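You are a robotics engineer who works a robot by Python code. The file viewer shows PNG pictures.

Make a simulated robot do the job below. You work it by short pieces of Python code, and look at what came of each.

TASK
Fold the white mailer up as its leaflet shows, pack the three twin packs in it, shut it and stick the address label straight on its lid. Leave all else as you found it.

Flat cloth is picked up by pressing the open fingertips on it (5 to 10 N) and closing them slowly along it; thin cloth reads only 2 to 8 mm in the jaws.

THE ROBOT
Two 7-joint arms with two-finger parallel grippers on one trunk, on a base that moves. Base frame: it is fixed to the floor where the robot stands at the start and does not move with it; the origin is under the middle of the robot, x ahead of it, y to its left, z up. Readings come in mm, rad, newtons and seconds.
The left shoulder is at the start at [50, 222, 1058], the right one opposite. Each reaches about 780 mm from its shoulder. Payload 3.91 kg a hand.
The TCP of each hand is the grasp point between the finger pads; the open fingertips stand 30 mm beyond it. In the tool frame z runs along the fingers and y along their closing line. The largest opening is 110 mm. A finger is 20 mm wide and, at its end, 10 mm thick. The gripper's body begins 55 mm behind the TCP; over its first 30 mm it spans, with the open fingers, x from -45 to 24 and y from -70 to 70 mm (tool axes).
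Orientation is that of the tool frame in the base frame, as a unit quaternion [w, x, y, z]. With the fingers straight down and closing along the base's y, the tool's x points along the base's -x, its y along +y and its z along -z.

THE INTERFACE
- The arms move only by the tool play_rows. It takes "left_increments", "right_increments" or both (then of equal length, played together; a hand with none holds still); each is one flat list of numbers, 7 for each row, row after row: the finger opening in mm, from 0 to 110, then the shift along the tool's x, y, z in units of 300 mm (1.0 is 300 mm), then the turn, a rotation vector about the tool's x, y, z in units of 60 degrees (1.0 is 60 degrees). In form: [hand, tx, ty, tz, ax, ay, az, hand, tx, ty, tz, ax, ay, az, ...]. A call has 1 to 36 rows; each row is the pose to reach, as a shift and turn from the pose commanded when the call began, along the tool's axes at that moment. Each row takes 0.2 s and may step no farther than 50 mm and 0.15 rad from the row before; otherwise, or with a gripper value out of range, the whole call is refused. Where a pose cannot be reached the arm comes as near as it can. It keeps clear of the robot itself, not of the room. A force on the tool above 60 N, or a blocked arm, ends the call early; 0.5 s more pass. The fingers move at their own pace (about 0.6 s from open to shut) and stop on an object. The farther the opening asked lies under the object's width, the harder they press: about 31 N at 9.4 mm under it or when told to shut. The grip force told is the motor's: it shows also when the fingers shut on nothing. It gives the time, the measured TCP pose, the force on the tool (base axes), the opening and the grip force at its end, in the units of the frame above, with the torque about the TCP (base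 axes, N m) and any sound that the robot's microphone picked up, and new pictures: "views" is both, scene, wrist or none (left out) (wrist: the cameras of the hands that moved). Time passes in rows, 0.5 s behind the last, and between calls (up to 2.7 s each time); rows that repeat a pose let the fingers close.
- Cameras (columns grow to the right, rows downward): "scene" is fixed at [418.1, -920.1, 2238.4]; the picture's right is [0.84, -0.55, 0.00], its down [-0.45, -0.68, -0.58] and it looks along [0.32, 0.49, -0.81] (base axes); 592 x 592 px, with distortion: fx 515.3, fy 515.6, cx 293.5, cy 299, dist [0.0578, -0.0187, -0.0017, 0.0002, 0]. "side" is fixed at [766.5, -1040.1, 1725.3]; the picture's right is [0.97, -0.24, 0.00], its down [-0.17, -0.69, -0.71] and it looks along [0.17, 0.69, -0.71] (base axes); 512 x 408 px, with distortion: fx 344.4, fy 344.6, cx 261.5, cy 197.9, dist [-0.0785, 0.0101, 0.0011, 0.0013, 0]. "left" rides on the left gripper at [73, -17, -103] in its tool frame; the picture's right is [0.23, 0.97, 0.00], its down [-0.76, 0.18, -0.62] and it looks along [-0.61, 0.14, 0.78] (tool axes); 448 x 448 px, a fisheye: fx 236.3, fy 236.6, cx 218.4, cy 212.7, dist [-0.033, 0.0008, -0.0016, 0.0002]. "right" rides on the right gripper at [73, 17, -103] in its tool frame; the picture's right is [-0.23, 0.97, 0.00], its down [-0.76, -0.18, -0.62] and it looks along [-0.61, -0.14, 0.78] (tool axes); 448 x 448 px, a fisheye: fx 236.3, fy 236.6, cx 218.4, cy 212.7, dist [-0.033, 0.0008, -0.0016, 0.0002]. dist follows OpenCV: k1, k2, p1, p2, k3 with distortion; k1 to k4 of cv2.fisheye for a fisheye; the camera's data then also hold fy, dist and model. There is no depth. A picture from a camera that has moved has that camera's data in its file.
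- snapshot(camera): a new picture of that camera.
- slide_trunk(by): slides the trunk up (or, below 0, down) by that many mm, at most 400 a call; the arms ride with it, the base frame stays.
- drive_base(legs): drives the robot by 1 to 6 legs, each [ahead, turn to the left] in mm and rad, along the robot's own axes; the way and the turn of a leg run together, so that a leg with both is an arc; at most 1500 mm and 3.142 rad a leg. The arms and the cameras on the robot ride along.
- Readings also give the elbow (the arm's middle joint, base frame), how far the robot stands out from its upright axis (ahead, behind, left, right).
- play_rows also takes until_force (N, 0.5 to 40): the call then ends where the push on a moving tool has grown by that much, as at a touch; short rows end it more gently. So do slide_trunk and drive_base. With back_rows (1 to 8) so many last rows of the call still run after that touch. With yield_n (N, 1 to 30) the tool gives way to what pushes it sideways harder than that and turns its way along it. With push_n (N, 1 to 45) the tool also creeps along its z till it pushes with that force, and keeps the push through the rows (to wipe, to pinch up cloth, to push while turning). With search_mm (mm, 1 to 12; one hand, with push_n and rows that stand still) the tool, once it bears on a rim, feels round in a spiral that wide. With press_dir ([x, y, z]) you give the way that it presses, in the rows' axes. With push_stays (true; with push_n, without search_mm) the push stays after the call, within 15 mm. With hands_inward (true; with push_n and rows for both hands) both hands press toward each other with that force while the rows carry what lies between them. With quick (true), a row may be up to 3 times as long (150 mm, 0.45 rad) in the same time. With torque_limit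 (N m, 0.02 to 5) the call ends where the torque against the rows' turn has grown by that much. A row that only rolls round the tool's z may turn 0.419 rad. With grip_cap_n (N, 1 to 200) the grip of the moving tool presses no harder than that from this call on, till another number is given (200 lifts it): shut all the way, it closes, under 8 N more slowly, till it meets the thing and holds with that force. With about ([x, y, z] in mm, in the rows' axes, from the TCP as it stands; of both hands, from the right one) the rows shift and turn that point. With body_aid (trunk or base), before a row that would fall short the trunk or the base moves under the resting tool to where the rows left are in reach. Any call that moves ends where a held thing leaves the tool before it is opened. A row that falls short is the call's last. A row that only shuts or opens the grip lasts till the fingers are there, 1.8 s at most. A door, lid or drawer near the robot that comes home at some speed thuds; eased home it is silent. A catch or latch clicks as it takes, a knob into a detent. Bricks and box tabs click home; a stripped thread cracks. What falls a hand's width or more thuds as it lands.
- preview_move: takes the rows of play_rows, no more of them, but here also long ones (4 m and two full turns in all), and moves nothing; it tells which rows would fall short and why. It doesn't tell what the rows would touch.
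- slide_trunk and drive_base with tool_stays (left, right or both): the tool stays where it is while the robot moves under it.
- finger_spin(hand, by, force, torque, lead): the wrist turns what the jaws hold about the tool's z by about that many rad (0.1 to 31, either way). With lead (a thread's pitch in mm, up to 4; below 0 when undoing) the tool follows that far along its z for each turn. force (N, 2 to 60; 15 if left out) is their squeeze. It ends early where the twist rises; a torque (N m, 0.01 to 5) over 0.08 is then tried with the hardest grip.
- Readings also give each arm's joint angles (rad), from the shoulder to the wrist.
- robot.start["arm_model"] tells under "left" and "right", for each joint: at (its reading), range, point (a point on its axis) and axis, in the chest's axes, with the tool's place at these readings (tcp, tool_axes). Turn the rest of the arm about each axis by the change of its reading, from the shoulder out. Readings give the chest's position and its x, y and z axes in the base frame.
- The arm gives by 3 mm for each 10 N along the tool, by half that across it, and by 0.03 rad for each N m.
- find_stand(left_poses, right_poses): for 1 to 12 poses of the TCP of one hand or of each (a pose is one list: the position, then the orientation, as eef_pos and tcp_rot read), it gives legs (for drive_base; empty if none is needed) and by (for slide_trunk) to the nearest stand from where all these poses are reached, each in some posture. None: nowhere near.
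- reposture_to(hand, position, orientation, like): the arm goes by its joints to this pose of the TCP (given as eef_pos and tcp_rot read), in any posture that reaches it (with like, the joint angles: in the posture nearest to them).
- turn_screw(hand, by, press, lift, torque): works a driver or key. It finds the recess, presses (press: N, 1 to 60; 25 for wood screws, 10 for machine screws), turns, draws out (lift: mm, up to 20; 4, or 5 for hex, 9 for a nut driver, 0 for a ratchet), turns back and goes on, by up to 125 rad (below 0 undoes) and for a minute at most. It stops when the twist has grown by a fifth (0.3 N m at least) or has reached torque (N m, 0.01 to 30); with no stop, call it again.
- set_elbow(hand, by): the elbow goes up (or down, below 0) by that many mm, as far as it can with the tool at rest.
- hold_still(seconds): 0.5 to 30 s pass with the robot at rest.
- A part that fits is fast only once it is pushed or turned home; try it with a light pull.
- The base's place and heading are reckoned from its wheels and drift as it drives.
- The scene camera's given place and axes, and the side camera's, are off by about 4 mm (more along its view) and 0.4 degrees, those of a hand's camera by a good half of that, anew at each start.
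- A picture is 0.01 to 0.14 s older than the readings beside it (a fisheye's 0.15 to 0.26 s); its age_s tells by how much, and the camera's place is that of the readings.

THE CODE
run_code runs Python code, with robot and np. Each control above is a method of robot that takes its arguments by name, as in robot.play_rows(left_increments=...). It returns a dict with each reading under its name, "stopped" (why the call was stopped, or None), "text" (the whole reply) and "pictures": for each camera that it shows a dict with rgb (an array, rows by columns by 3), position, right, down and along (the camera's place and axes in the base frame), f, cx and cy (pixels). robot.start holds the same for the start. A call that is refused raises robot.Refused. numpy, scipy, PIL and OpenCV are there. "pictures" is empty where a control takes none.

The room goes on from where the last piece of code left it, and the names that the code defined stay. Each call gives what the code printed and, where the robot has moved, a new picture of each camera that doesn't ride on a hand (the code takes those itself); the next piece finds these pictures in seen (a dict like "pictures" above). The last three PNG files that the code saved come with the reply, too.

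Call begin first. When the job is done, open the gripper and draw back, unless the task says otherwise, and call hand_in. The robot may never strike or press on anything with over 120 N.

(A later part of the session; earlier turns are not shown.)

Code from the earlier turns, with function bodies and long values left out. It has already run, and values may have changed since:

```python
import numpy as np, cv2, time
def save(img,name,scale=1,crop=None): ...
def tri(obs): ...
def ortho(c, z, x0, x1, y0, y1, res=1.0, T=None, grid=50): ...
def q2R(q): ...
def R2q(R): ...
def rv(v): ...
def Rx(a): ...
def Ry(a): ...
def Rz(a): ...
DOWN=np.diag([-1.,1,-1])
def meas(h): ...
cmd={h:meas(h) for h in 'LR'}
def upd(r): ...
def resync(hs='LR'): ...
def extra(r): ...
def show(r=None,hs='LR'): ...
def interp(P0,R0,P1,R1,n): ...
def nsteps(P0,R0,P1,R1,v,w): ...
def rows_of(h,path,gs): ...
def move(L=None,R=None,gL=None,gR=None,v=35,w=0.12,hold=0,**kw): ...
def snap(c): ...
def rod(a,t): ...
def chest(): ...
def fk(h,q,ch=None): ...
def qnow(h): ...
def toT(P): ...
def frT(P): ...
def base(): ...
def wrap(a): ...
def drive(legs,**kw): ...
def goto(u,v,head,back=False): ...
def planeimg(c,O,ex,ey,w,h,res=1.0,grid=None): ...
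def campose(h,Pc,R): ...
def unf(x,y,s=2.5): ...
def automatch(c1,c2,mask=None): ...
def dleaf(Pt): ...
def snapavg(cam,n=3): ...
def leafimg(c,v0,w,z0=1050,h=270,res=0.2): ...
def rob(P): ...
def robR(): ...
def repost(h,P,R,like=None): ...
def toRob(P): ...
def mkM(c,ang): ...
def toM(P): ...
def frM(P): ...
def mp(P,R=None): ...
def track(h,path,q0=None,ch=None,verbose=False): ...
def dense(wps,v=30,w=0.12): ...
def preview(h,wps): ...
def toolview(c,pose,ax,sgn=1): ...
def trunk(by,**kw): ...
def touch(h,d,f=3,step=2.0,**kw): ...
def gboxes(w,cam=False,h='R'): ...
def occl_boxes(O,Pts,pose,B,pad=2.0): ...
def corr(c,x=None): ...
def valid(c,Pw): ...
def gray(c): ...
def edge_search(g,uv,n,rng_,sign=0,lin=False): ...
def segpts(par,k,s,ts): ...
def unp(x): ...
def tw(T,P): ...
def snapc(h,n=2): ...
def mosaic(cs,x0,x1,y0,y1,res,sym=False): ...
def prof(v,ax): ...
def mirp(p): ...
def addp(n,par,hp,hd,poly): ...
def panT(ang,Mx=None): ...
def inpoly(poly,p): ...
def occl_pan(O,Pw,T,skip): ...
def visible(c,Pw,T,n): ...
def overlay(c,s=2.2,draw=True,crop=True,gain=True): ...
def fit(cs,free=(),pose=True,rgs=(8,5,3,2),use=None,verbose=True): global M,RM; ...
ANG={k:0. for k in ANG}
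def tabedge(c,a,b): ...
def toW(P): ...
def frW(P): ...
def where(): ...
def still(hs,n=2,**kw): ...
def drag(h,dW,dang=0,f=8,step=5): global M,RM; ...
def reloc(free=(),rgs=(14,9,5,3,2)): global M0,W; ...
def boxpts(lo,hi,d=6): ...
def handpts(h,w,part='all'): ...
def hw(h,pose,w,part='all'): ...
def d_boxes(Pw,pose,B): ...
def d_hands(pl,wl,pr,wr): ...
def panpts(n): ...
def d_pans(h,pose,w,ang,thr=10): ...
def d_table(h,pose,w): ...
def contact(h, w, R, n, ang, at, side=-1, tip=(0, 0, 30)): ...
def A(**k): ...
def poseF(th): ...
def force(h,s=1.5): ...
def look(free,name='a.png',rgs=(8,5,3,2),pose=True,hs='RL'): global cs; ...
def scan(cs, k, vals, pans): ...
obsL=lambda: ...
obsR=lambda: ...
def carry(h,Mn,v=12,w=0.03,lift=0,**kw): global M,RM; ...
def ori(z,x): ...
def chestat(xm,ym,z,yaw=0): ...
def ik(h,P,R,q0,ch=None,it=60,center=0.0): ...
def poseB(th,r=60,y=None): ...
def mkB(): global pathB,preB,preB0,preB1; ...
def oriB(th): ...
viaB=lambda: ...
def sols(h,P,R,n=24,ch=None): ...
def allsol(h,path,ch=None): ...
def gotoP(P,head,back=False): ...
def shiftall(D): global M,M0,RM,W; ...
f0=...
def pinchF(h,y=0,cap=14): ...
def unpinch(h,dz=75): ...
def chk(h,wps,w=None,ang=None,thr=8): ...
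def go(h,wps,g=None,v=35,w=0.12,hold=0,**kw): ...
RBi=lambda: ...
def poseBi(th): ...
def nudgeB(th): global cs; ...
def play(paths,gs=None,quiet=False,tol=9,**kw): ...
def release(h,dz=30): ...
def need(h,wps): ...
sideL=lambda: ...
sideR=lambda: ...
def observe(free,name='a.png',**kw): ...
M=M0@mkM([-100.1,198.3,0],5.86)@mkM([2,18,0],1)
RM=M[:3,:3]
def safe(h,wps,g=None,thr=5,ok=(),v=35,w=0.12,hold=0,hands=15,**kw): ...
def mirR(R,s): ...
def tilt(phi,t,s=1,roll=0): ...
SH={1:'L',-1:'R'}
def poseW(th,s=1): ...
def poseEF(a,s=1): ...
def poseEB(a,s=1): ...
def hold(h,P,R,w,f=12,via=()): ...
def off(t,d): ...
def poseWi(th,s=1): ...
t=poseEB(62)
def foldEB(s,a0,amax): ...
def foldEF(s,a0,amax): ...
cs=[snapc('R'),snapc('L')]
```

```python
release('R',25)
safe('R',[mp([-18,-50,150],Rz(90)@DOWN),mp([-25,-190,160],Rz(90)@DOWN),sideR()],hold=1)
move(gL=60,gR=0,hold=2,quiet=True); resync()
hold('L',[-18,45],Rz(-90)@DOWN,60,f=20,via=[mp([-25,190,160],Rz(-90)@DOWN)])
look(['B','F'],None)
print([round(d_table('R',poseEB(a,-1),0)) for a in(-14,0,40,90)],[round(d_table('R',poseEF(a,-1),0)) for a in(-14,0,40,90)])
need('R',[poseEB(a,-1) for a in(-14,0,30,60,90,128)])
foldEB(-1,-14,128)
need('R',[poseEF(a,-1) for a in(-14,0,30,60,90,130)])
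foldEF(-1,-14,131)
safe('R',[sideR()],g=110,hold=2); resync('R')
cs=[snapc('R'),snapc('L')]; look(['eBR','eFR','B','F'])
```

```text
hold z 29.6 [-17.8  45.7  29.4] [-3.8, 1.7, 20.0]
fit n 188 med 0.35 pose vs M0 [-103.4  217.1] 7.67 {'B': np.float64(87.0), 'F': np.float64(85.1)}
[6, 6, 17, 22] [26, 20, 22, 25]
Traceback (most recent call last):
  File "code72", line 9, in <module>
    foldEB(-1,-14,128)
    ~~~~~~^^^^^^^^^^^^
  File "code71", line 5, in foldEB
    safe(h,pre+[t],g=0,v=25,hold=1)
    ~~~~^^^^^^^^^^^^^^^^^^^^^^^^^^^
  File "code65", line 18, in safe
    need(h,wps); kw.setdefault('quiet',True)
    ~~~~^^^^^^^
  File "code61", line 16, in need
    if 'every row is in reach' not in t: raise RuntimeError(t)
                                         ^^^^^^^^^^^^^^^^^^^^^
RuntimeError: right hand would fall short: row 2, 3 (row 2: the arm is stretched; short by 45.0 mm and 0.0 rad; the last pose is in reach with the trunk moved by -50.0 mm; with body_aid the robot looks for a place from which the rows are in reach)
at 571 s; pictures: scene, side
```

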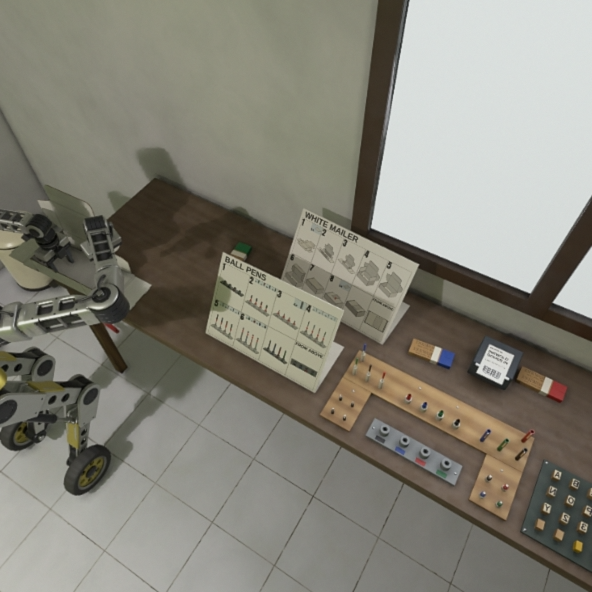

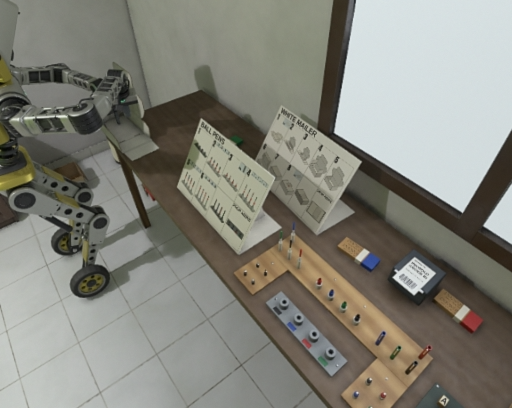

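```python
def poseEB(a,s=1): return contact(SH[s],0,tilt(np.interp(a,[0,40,90,125],[-96,-88,-68,-60]),np.interp(a,[0,40,125],[50,52,48]),s),'eB'+SH[s],A(**{'eB'+SH[s]:a}),(73.5+30,(112+55)*s))
for a in(-10,0,20,40,60,90,110,128):
    t=poseEB(a,-1); print('B',a,toM(t[0]+t[1][:,2]*30),round(d_table('R',t,0)),d_pans('R',t,0,A(eBR=a),12))
t=poseEB(-10,-1); pre=[off(t,[-25,-80,60]),off(t,[-3,-35,20])]
print(preview('R',pre+[t]+[poseEB(a,-1) for a in(0,30,60,90,128)])); chk('R',pre+[t])
```

```text
B -10 [ 101.4 -163.2   27.5] 22 {'eBR': 0.0}
B 0 [  87.2 -167.    28.2] 23 {'eBR': -0.1}
B 20 [  68.6 -168.2   29.2] 24 {'eBR': 0.6}
B 40 [  49.8 -162.5   30.2] 25 {'eBR': 0.9}
B 60 [  33.8 -150.4   31. ] 26 {'eBR': 0.5}
B 90 [  20.1 -122.8   31.7] 27 {'eBR': 0.9}
B 110 [  20.5 -101.3   31.7] 27 {'eFR/body': 11.1, 'eBR': 0.3}
B 128 [ 26.3 -85.1  31.4] 26 {'eFR/body': 6.8, 'eBR': 0.5}
every row is in reach
chk R {} table 22 hands 185 ik [0.0, 0.0, 0.57]
at 571 s; pictures: scene, side
```

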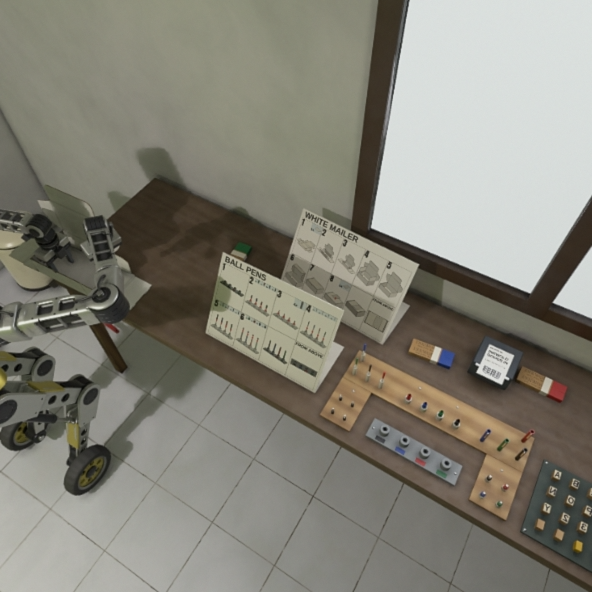

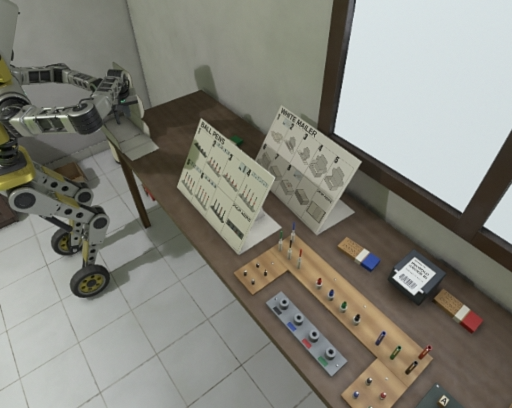

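```python
def foldEB(s,a0,amax):
    h=SH[s]; k='eB'+h; t=poseEB(a0,s)
    pre=[off(t,[-25,80*s,60]),off(t,[-3,35*s,20])] if a0<20 else [off(t,[-15,70*s,50])]
    safe(h,pre+[t],g=0,v=25,hold=1)
    play({h:[poseEB(a,s) for a in np.r_[np.linspace(a0+4,amax,int((amax-a0)/4.5)),amax]]},quiet=True); print(k,force(h,0.5)[0])
    play({h:[poseEB(a,s) for a in np.linspace(amax-3,66,14)]},quiet=True); ANG[k]=87
    safe(h,[off(poseEB(66,s),[-15,70*s,50])],v=25)
foldEB(-1,-10,127)
need('R',[poseEF(a,-1) for a in(-14,0,30,60,90,130)])
foldEF(-1,-14,130)
safe('R',[sideR()],g=110,hold=2); resync('R')
cs=[snapc('R'),snapc('L')]; look(['eBR','eFR','B','F'])
```

```text
eBR [ 0.  -0.6  0.6]
eFR [ 0.2 -1.   1.1]
fit n 182 med 0.3 pose vs M0 [-100.4  217.1] 7.55 {'eBR': np.float64(84.5), 'eFR': np.float64(89.1), 'B': np.float64(88.8), 'F': np.float64(85.2)}
at 602 s; pictures: scene, side, a.png
```

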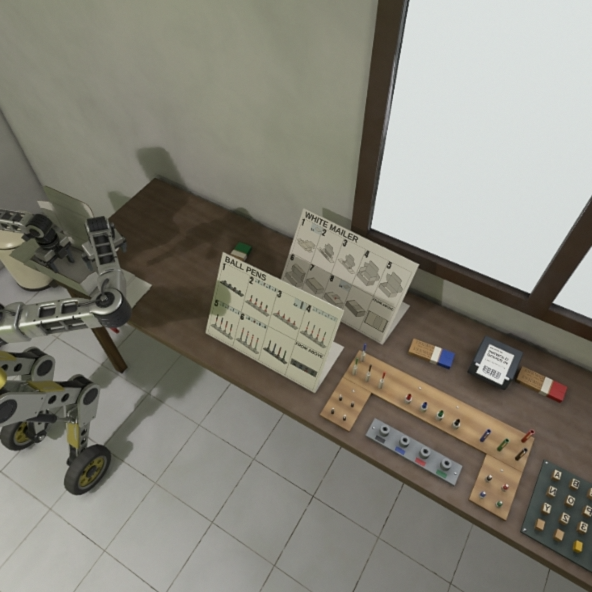

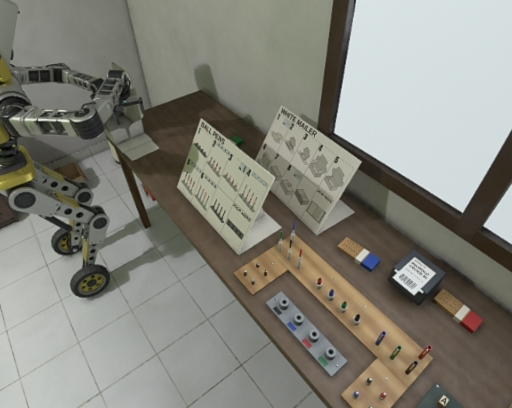

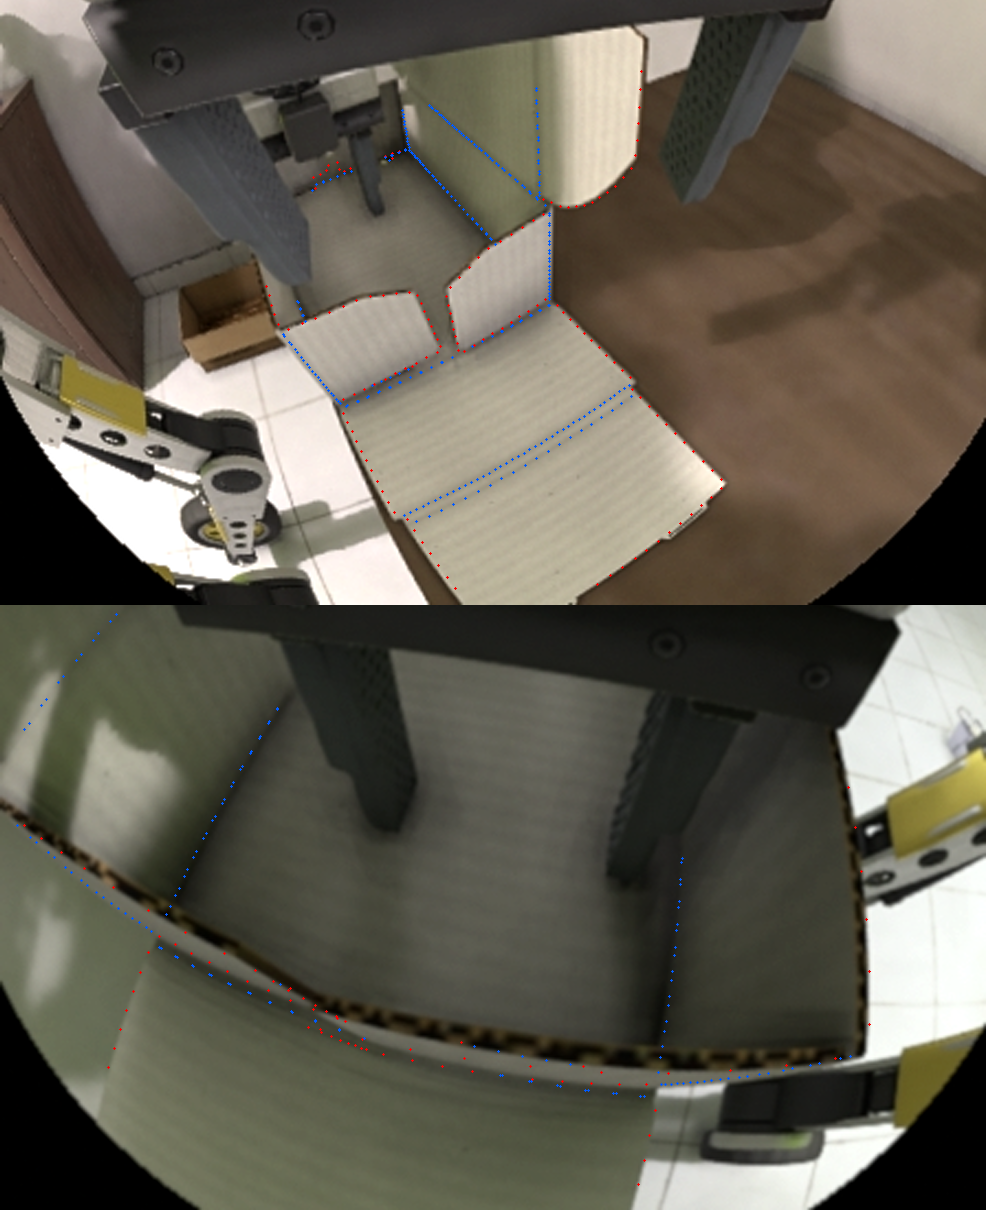

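```python
release('L',25)
safe('L',[mp([-18,45,150],Rz(-90)@DOWN),mp([-25,190,165],Rz(-90)@DOWN),sideL()],hold=1)
observe(['B','F','eFL','eBL','eFR','eBR','oL','lid'])
def poseO(a,s=1,x=0): return contact(SH[s],0,tilt(-90,np.interp(a,[0,50,90],[58,50,40]),s),'i'+SH[s],A(**{'o'+SH[s]:a}),(x,np.interp(a,[0,40,90],[255,240,225])*s))
def rollpose(t,s=1,o=90,clr=1.8,w=None):
    S=SH[s]; al=np.interp(t,[0,80,130,165],[24,22,8,0]); r=np.interp(t,[0,90,130,180],[52,50,58,60])
    T=panT(A(**{'oL':o,'sL':t/2,'iL':t/2}),np.eye(4))['iL']; R=Rx(-al)@DOWN
    fi=np.vstack([boxpts(np.array([0,-10,3]),np.array([0.01,0,30]),1),boxpts(np.array([0,-13.5,-42]),np.array([0.01,0,3]),1)])
    Rl=T[:3,:3].T@R; p0=np.array([0,199.5+r,0])-Rl@[0,0,30.]; pts=fi@Rl.T+p0; m=(pts[:,1]>199.5)&(pts[:,1]<276)
    p0[2]+=-2.6-pts[m,2].max(); pad=tw(T,p0)     # point of the inner pad's plane level with the TCP
    if w is None:
        w=66.
        if t>=70 and o==90:
            zs=np.arange(-42,30.5,1.)
            for w in np.arange(5,100,0.25):
                q=pad+np.outer(zs,R[:,2])+R[:,1]*w; q=q[q[:,2]<79]
                if len(q) and q[:,1].min()>=116.8+clr: break
    P=pad+R[:,1]*w/2
    return (frM(P*[1,s,1]),RM@mirR(R,s)),w
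hp=mp([-15,-50,30],Rz(90)@DOWN)
for a in(-4,0,20,45,70,88): t=poseO(a); print('O',a,toM(t[0]+t[1][:,2]*30),round(d_table('L',t,0)),d_pans('L',t,0,A(oL=a),12))
for tt in(0,30,60,70,80,90,105,120,135,150,165,175,180):
    t,w=rollpose(tt); print('roll',tt,w,toM(t[0]),round(d_hands(t,w,hp,60)),d_pans('L',t,w,A(oL=90,sL=tt/2,iL=tt/2),6))
```

```text
fit n 265 med 0.26 pose vs M0 [-99.8 217.5] 7.49 {'B': np.float64(89.0), 'F': np.float64(84.1), 'eFL': np.float64(88.6), 'eBL': np.float64(89.2), 'eFR': np.float64(84.8), 'eBR': np.float64(82.1), 'oL': np.float64(-0.7), 'lid': np.float64(-2.1)}
box in W [ 69.3 -89.6] 3.44 robot in W [-365.9 -114.3] 1.0 robot in M [-435.9    1.4]
O -4 [ -0.  252.7 -38.8] 157 {'iL': -0.8}
O 0 [ -0.  255.  -26.3] 159 {'iL': -0.8}
O 20 [ -0.  246.1  26.1] 154 {'iL': -0.1}
O 45 [ -0.  210.2  78.2] 144 {'iL': 0.0}
O 70 [ -0.  164.4 104.1] 128 {'iL': 0.2}
O 88 [ -0.  128.1 108.8] 114 {'iL': 1.4}
roll 0 66.0 [ -0.  168.3 149.1] 122 {'iL': 0.7}
roll 30 66.0 [ -0.  136.6 145.6] 91 {'iL': 0.5}
roll 60 66.0 [ -0.  111.5 125.1] 65 {'iL': 0.5}
roll 70 58.5 [ -0.  103.1 117.3] 60 {'oL': 2.9, 'sL': 2.9, 'iL': 0.5}
roll 80 61.25 [  0.  101.6 108.1] 58 {'eFL': 5.0, 'oL': 2.3, 'sL': 5.0, 'iL': 0.4}
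roll 90 61.5 [ -0.   99.6 100.9] 56 {'eFL': 4.1, 'eBL': 4.8, 'oL': 2.7, 'iL': 0.4}
roll 105 62.25 [-0.  96.4 89.2] 57 {'eFL': 3.9, 'eBL': 4.6, 'oL': 2.6, 'iL': 1.2}
roll 120 59.25 [-0.  95.1 77.1] 57 {'eFL': 3.8, 'eBL': 4.6, 'oL': 2.5, 'iL': 0.7}
roll 135 52.0 [ 0.  96.5 65.7] 52 {'eFL': 4.0, 'eBL': 4.6, 'oL': 2.4, 'iL': 1.2}
roll 150 40.5 [ -0.  100.3  56.8] 53 {'eFL': 4.0, 'eBL': 4.7, 'oL': 2.5, 'sL': 5.4, 'iL': 0.8}
roll 165 26.75 [ -0.  105.4  50.5] 54 {'eFL': 4.0, 'eBL': 4.7, 'oL': 2.4, 'sL': 2.4, 'iL': 0.5}
roll 175 16.75 [ -0.  110.5  47.4] 59 {'eFL': 4.1, 'eBL': 4.7, 'oL': 2.4, 'sL': 2.4, 'iL': 0.4}
roll 180 11.5 [ -0.  113.   46.6] 62 {'eFL': 4.0, 'eBL': 4.5, 'oL': 2.4, 'sL': 0.4, 'iL': 0.4}
at 607 s; pictures: scene, side, a.png
```

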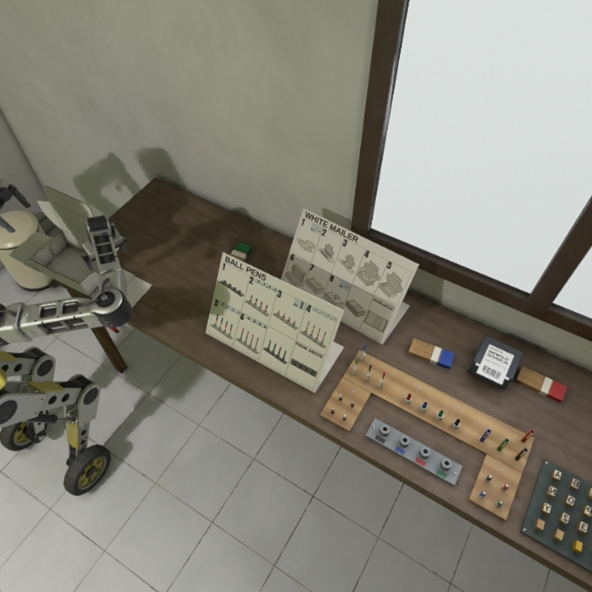

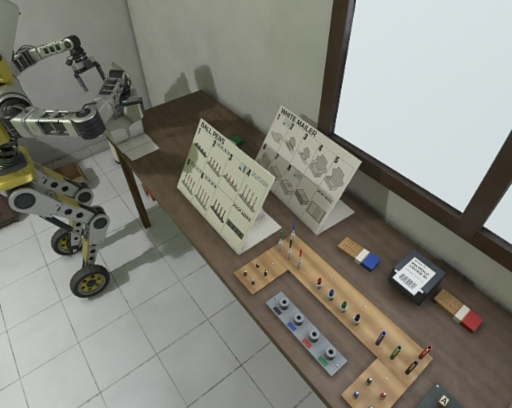

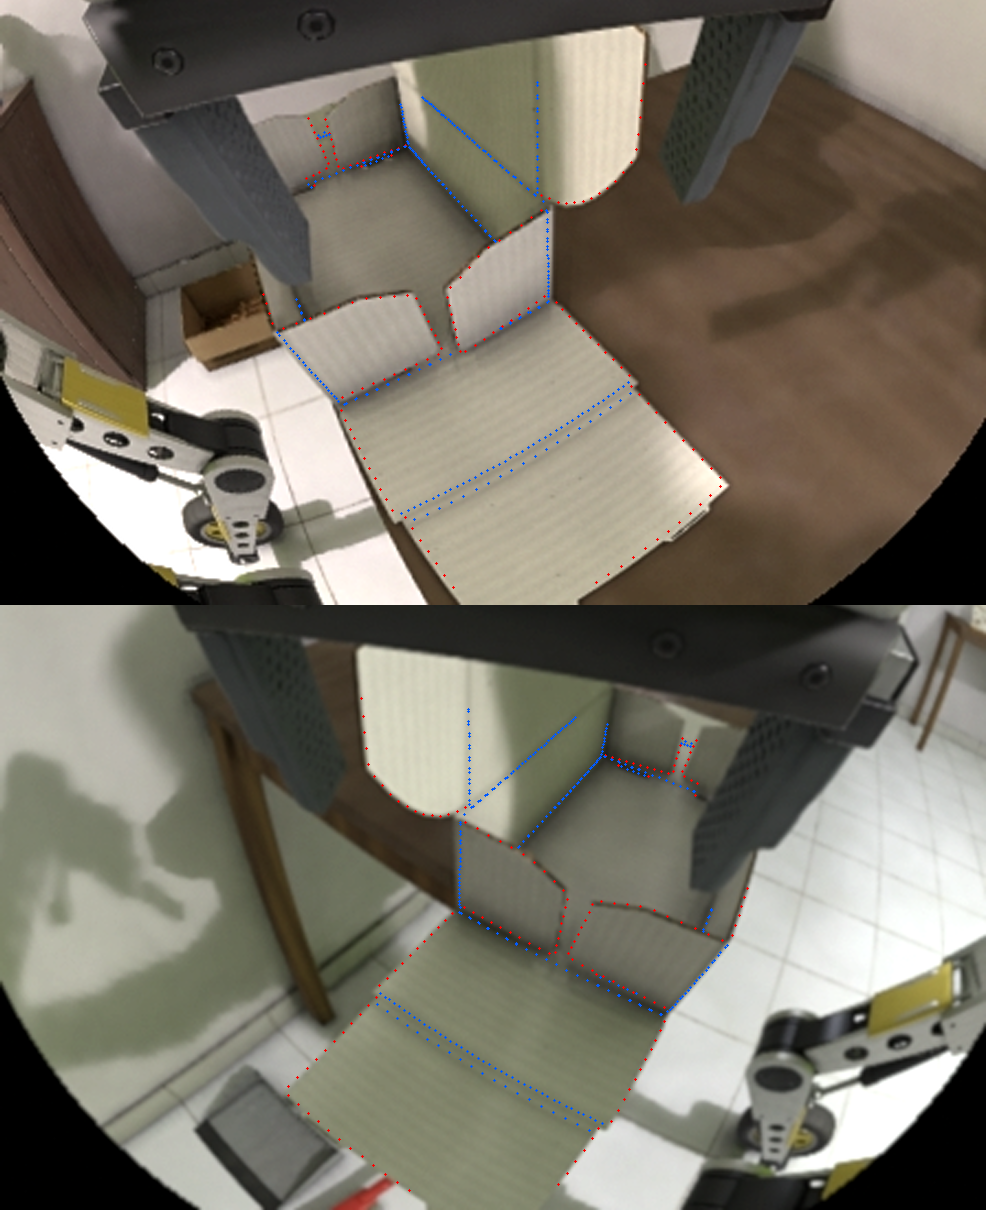

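```python
move(gR=60,gL=0,hold=2,quiet=True); resync()
hold('R',[-15,-50],Rz(90)@DOWN,60,f=22,via=[mp([-25,-190,165],Rz(90)@DOWN)])
def poseF2(th,s=1): return contact(SH[s],0,tilt(-40,40,s),'F',A(F=th),(-132,70*s))
t=poseF2(72); safe('L',[off(t,[-20,40,70]),t],v=25,hold=1)
play({'L':[poseF2(a) for a in np.r_[np.linspace(75,90,8),90]]}); 
play({'L':[poseF2(a) for a in np.linspace(88,72,5)]},quiet=True); ANG['F']=87
t=poseO(-4); need('L',[off(t,[0,45,60]),off(t,[0,35,0]),t]+[poseO(a) for a in(20,45,70,88)])
safe('L',[off(cmd['L'],[-10,60,60]),off(t,[-20,55,130]),off(t,[0,35,0]),t],v=25,hold=1)
f0=force('L',0.5)[0]
play({'L':[poseO(a) for a in np.linspace(-2,50,22)]}); print(force('L',0.5)[0]-f0); ANG['oL']=49
look(['oL','iL','F','B'],'b.png',pose=False)
```

```text
hold z 31.3 [-16.7 -51.2  31.1] [-1.0, -5.1, 22.7]
Traceback (most recent call last):
  File "code76", line 5, in <module>
    t=poseF2(72); safe('L',[off(t,[-20,40,70]),t],v=25,hold=1)
                  ~~~~^^^^^^^^^^^^^^^^^^^^^^^^^^^^^^^^^^^^^^^^
  File "code65", line 18, in safe
    need(h,wps); kw.setdefault('quiet',True)
    ~~~~^^^^^^^
  File "code61", line 16, in need
    if 'every row is in reach' not in t: raise RuntimeError(t)
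                                         ^^^^^^^^^^^^^^^^^^^^^
RuntimeError: left hand would fall short: row 1, 2 (row 1: joint 4 at its end (1 is at the shoulder); short by 63.0 mm and 0.227 rad; the last pose is in reach with the trunk moved by 50.0 mm; with body_aid the robot looks for a place from which the rows are in reach)
at 618 s; pictures: scene, side
```

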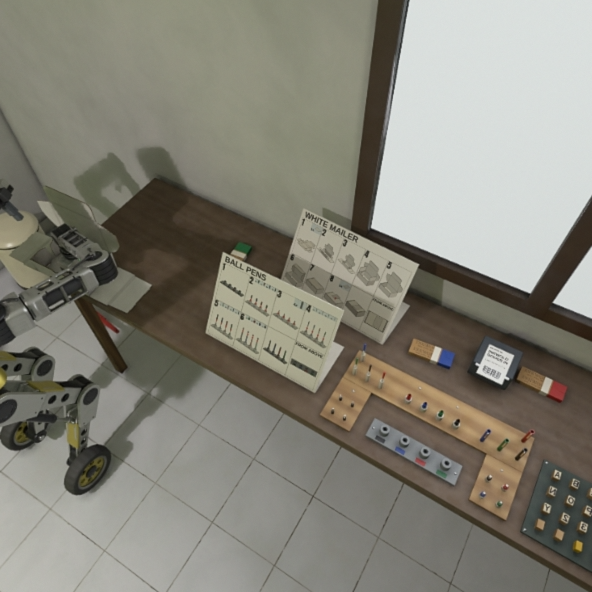

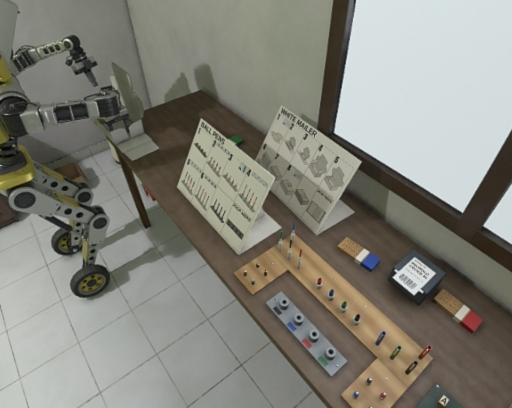

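```python
def poseF2(th,s=1): return contact(SH[s],0,tilt(-90,12,s),'F',A(F=th),(-128,80*s))
t=poseF2(74); safe('L',[off(t,[-5,20,60]),t],v=25,hold=1)
play({'L':[poseF2(a) for a in np.r_[np.linspace(76,90,8),90]]}); 
play({'L':[poseF2(a) for a in np.linspace(88,76,5)]},quiet=True); ANG['F']=87
t=poseO(-4)
safe('L',[off(cmd['L'],[0,30,60]),off(t,[-20,45,130]),off(t,[0,35,0]),t],v=25,hold=1)
need('L',[poseO(a) for a in(20,45,70,88)])
f0=force('L',0.5)[0]
play({'L':[poseO(a) for a in np.linspace(-2,50,22)]}); print(force('L',0.5)[0]-f0); ANG['oL']=49
look(['oL','iL','F','B'],'b.png',pose=False)
```

```text
L pos [382.4 573.1 865.3] err [-0.9  0.7  0.2] rerr [ 0.2 -0.1  0.1] F [-0.4  0.7 -0.1] w 0.0 gf 22.4 q [1.13, 0.78, -1.32, 2.17, 1.32, -1.49, -0.19]
   stop: None | 
L pos [397.2 735.6 887.7] err [0.1 1.3 0.9] rerr [ 0.2 -0.1 -0.1] F [ 0.2  0.7 -1.1] w 0.0 gf 22.1 q [0.94, 1.22, -1.14, 1.69, 2.2, -1.11, -1.36]
   stop: None | 
[-0.8  0.9  0.6]
fit n 84 med 0.42 pose vs M0 [-99.8 217.5] 7.49 {'oL': np.float64(41.3), 'iL': np.float64(19.5), 'F': np.float64(85.8), 'B': np.float64(89.1)}
at 635 s; pictures: scene, side, b.png
```

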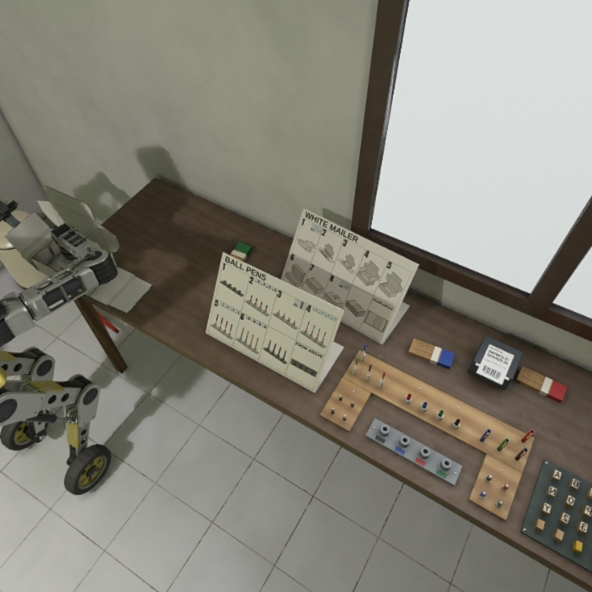

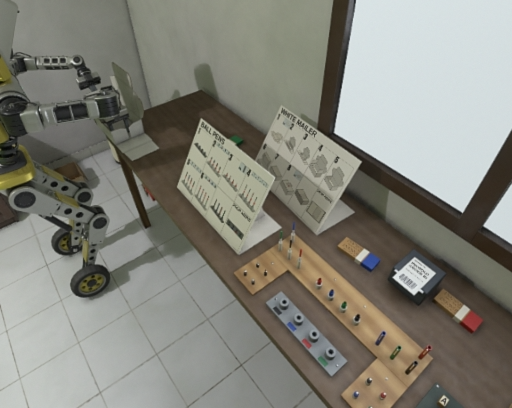

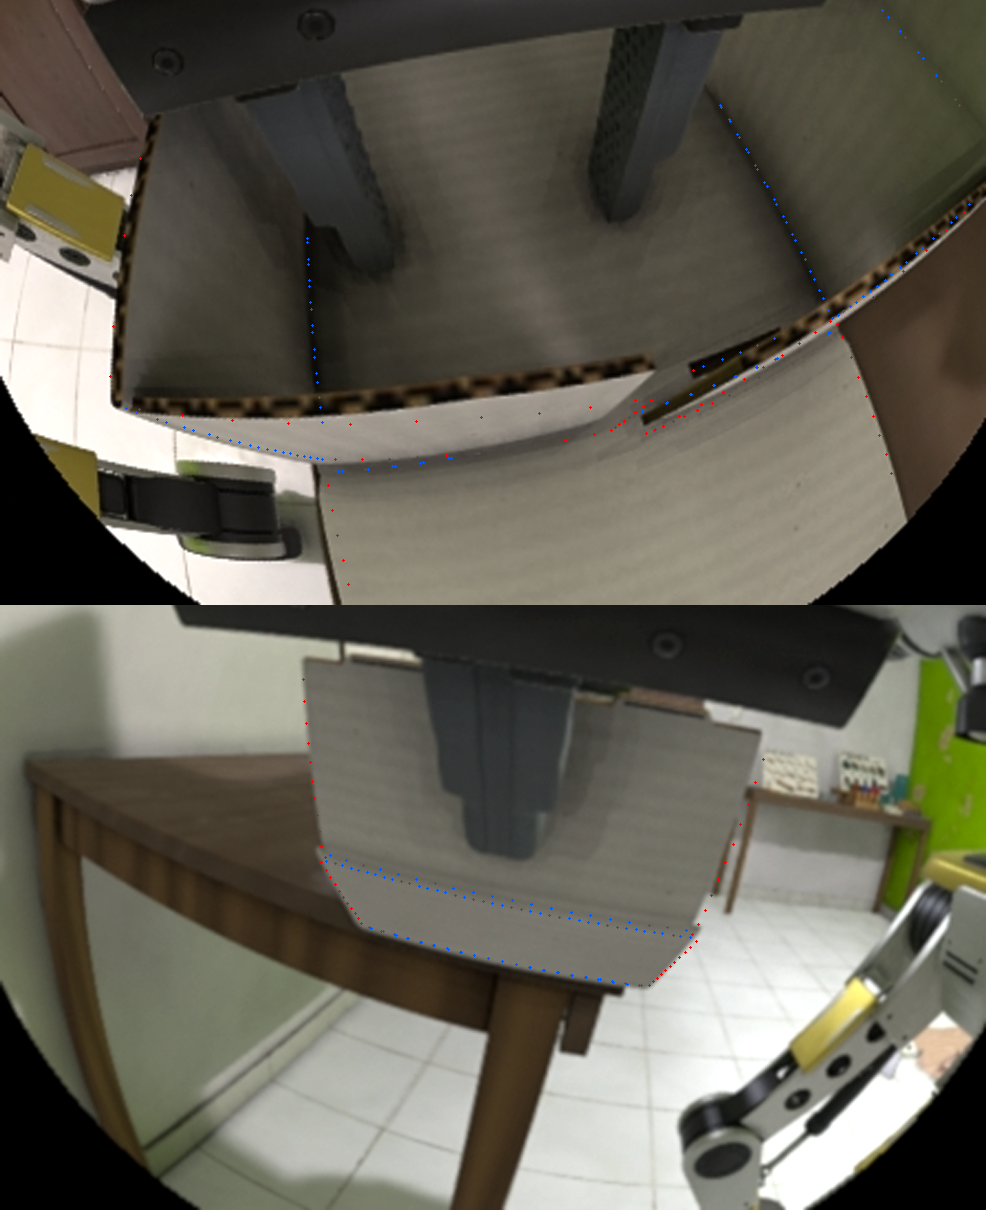

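```python
def poseO2(a,s=1,x=0): return contact(SH[s],0,tilt(-90,np.interp(a,[40,90],[60,48]),s),'o'+SH[s],A(**{'o'+SH[s]:a}),(x,176*s))
for a in(40,60,89): t=poseO2(a); print(a,toM(t[0]+t[1][:,2]*30),round(d_table('L',t,0)),d_pans('L',t,0,A(oL=a,iL=8),12))
need('L',[poseO2(40),poseO2(89)])
go('L',[poseO2(38)],v=8,quiet=True)
play({'L':[poseO2(a) for a in np.linspace(41,85,16)]}); print(force('L',0.5)[0]-f0)
r=play({'L':[poseO2(a) for a in np.linspace(85.5,91,8)]},until_force=3); print(force('L',0.5)[0]-f0,toM(meas('L')[0]+meas('L')[1][:,2]*30),toM(poseO2(90)[0]+poseO2(90)[1][:,2]*30))
ANG.update(oL=89,iL=8)
look(['oL','iL','F'],'b.png',pose=False)
```

```text
40 [ -0.  168.8  29.5] 84 {'oL': 0.4, 'sL': 2.6, 'iL': 3.8, 'iL/body': -7.1}
60 [ -0.  154.4  46.4] 80 {'oL': 0.0, 'sL': 5.3, 'iL': 8.1}
89 [ -0.  124.2  59.5] 68 {'eFL': 3.7, 'eBL': 5.2, 'oL': 1.1, 'sL': 6.7, 'iL': 11.5}
L pos [429.9 670.  860.4] err [ 0.1  1.4 -0.3] rerr [ 0.1 -0.2  0. ] F [-0.7  1.   0. ] w 0.0 gf 22.2 q [0.98, 1.08, -1.25, 1.76, 2.05, -0.95, -1.18]
   stop: None | 
[-1.4  1.3  0. ]
L pos [431.2 663.3 860.9] err [-1.9  1.3 -1.3] rerr [-0.2  0.   0.1] F [-1.4  2.4  0.7] w 0.0 gf 21.9 q [1.0, 1.07, -1.26, 1.78, 2.02, -0.95, -1.14]
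   stop: None | 
[-1.7  1.9  0.6] [ -1.1 123.8  58.5] [ -0.  123.1  59.6]
fit n 68 med 0.62 pose vs M0 [-99.8 217.5] 7.49 {'oL': np.float64(84.7), 'iL': np.float64(57.3), 'F': np.float64(85.8)}
at 645 s; pictures: scene, side, b.png
```

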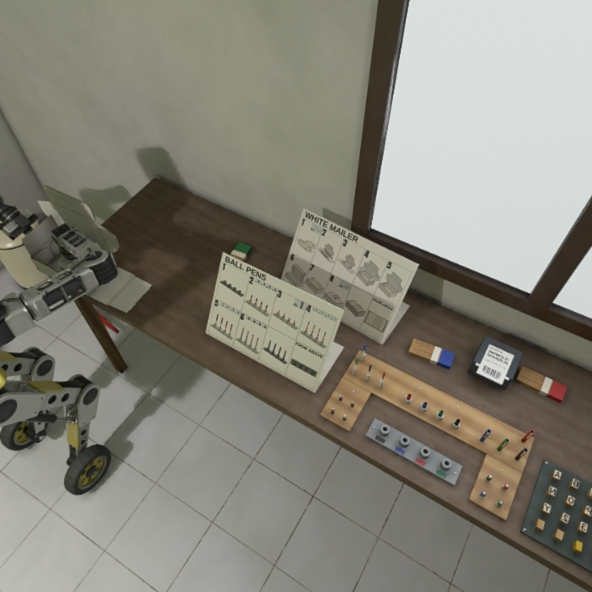

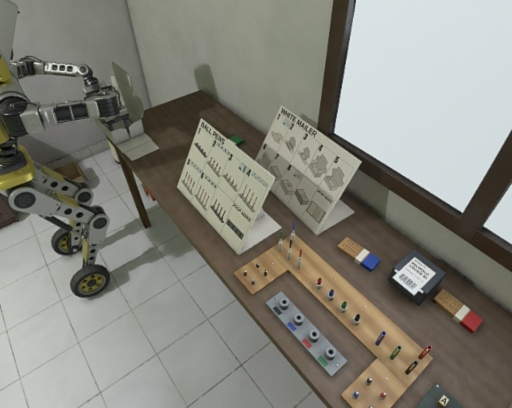

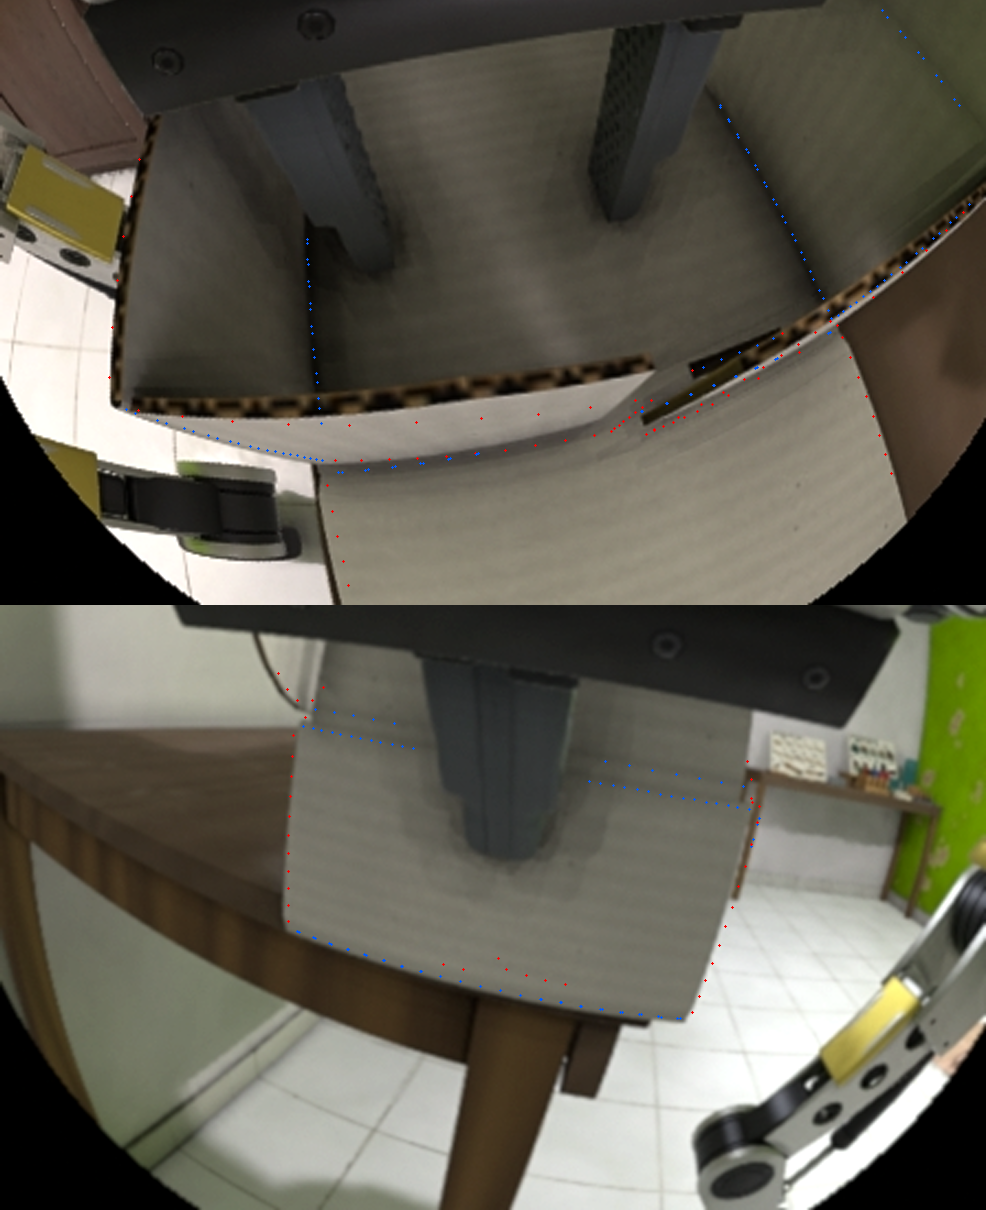

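```python
ANG.update(oL=58,iL=5,sL=5)
play({'L':[poseO2(a) for a in np.linspace(88,46,12)]},quiet=True)
go('L',[off(cmd['L'],[0,70,-10]),off(cmd['L'],[0,130,60])],v=20,quiet=True)
vw=campose('L',frM([-120,250,270]),RM@Rz(-35)@Ry(-10)@DOWN)
safe('L',[off(vw,[0,60,0]),vw],g=66,hold=2); resync('L')
cs=[snapc('R'),snapc('L')]; scan(cs[1:],'oL',np.arange(44,80,2.),['oL','iL']); fit(cs,['oL','iL','F','B','eFL','eBL'])
save(overlay(cs[1]),'a.png')
```

```text
scan oL [(56.0, 0.037), (58.0, 0.033), (60.0, 0.031), (66.0, 0.03)]
fit n 165 med 0.24 pose vs M0 [-100.6  219.2] 6.83 {'oL': np.float64(56.9), 'iL': np.float64(4.0), 'F': np.float64(87.4), 'B': np.float64(90.2), 'eFL': np.float64(85.2), 'eBL': np.float64(86.1)}
at 653 s; pictures: scene, side, a.png
```

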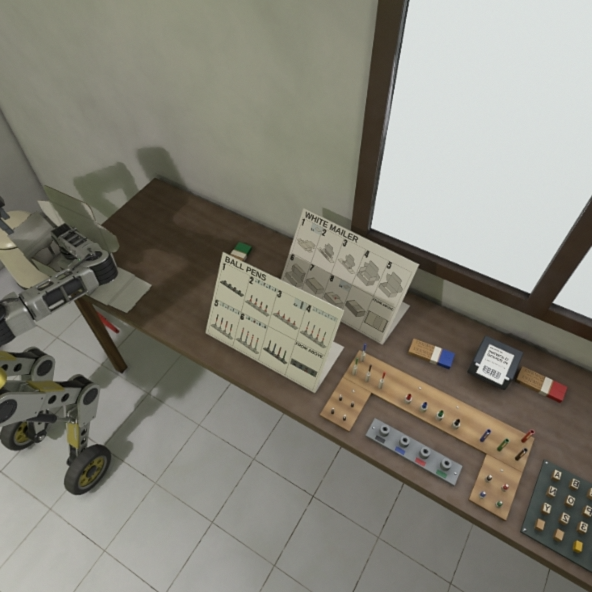

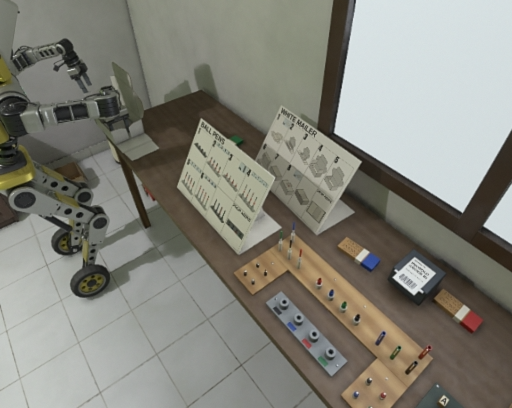

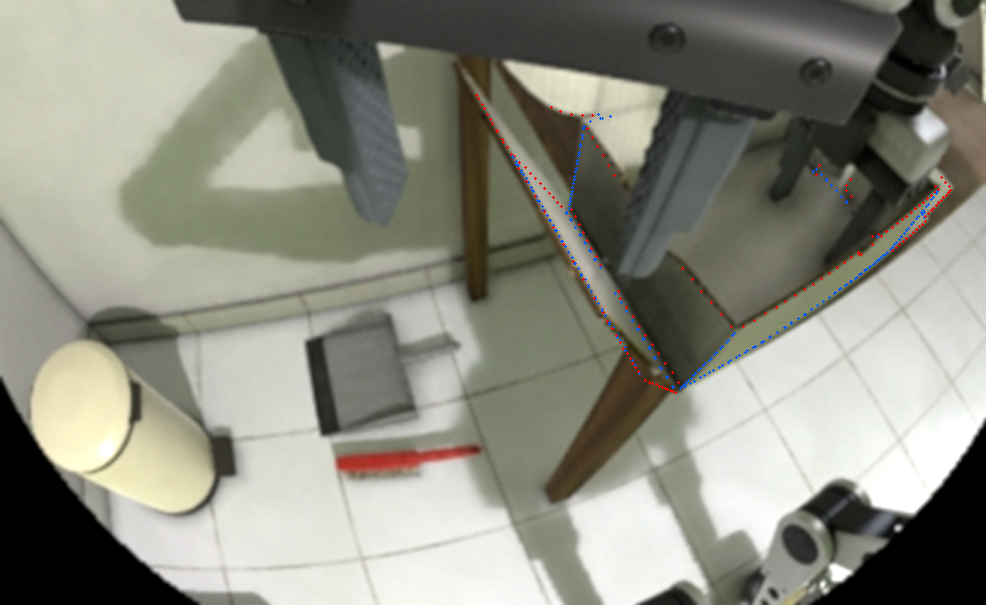

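```python
def rollA(s):
    seq=[rollpose(np.interp(o,[48,90],[9,24]),s,o=o if o<89.9 else 90,w=66)[0] for o in np.linspace(48,90,16)]
    return seq+[rollpose(t,s,w=66 if t<75 else 63)[0] for t in np.linspace(28,90,14)],[66]*(16+sum(np.linspace(28,90,14)<75))+[63]*sum(np.linspace(28,90,14)>=75)
seq,ws=rollA(1)
safe('L',[off(seq[0],[-20,40,60]),off(seq[0],[0,25,0]),seq[0]],v=25,hold=1)
need('L',seq+[rollpose(t)[0] for t in(120,150,180)])
f0=force('L',0.5)[0]
play({'L':seq},{'L':ws}); print(force('L',0.5)[0]-f0)
ANG.update(oL=90,sL=45,iL=45)
look(['oL','iL','F'],'a.png',pose=False)
```

```text
L pos [453.5 624.8 885.2] err [1.1 0.2 2.1] rerr [-0.1  0.1  0.3] F [ 1.1 -0.8  3.1] w 63.9 gf 0.6 q [1.15, 0.77, -1.2, 1.85, 1.47, -1.43, 1.04]
   stop: None | 
[ 0.4 -1.2  1.4]
fit n 89 med 0.25 pose vs M0 [-100.6  219.2] 6.83 {'oL': np.float64(81.3), 'iL': np.float64(25.7), 'F': np.float64(88.8)}
at 662 s; pictures: scene, side, a.png
```

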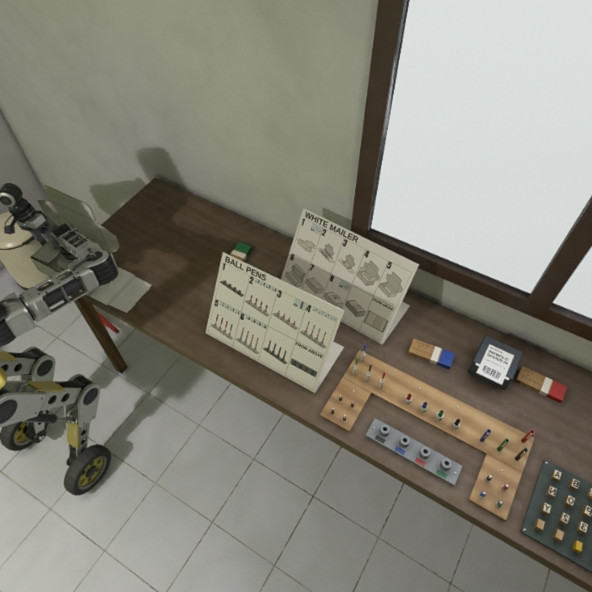

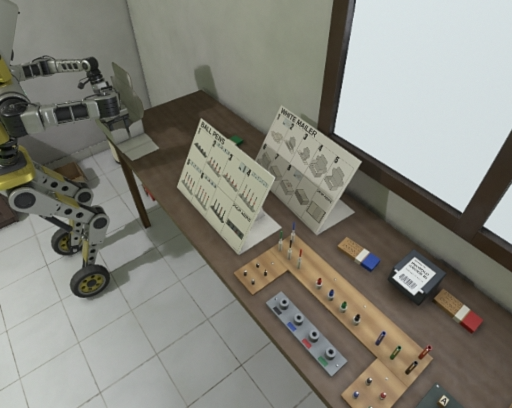

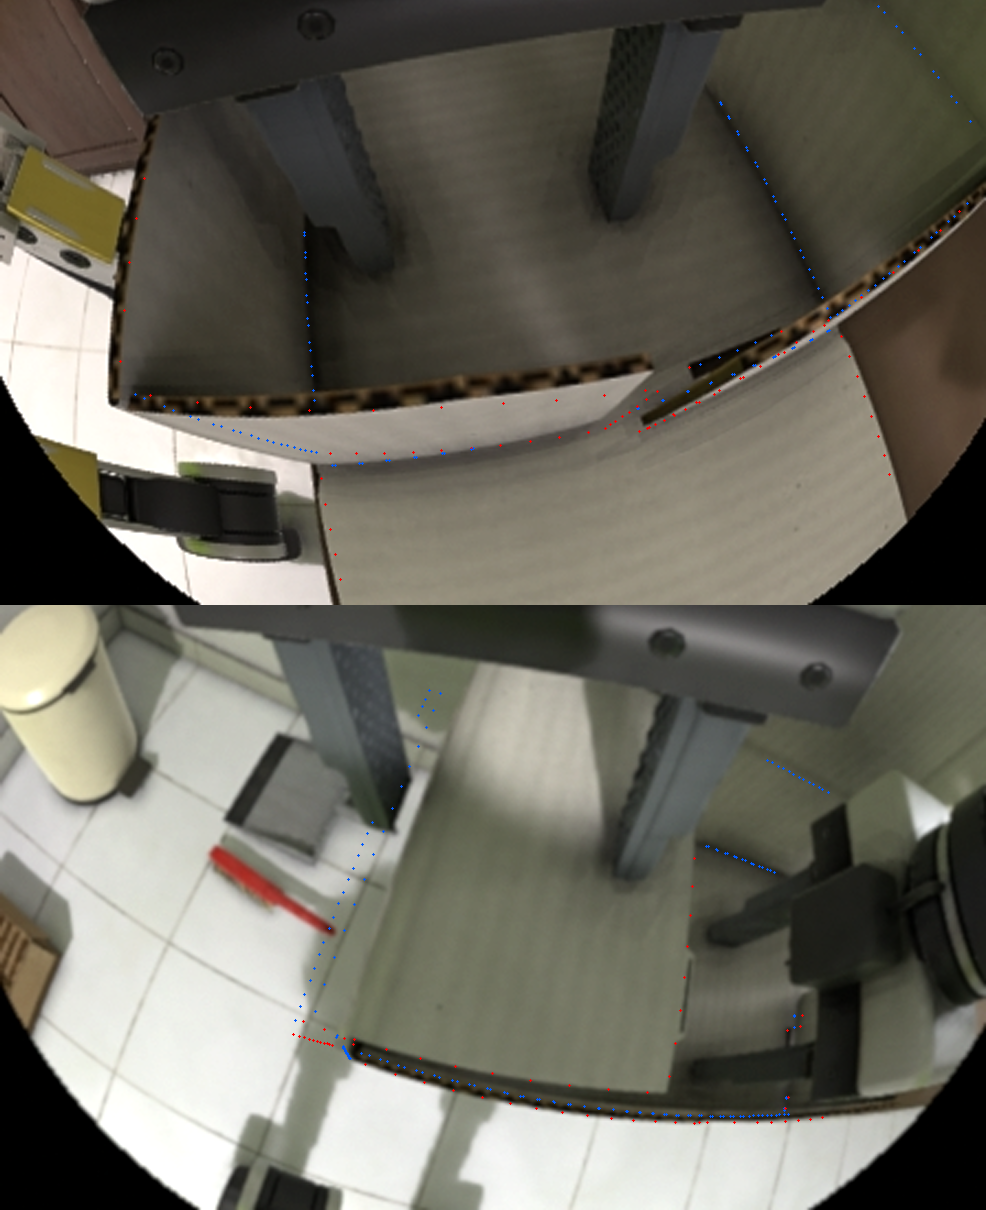

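```python
ANG.update(oL=90,sL=45,iL=43,F=86)
im0=overlay(cs[1]); Mk=M.copy()
fit(cs[1:],['iL','F'],rgs=(5,4,3,2),use=['iL','F','oL','sL']); print(np.linalg.inv(Mk)[:2]@M[:,3])
save(np.vstack([im0,overlay(cs[1])]),'a.png')
```

```text
fit n 56 med 0.16 pose vs M0 [-99.1 217.5] 7.07 {'iL': np.float64(42.4), 'F': np.float64(88.0)}
[ 1.3 -1.9]
at 662 s; pictures: a.png
```

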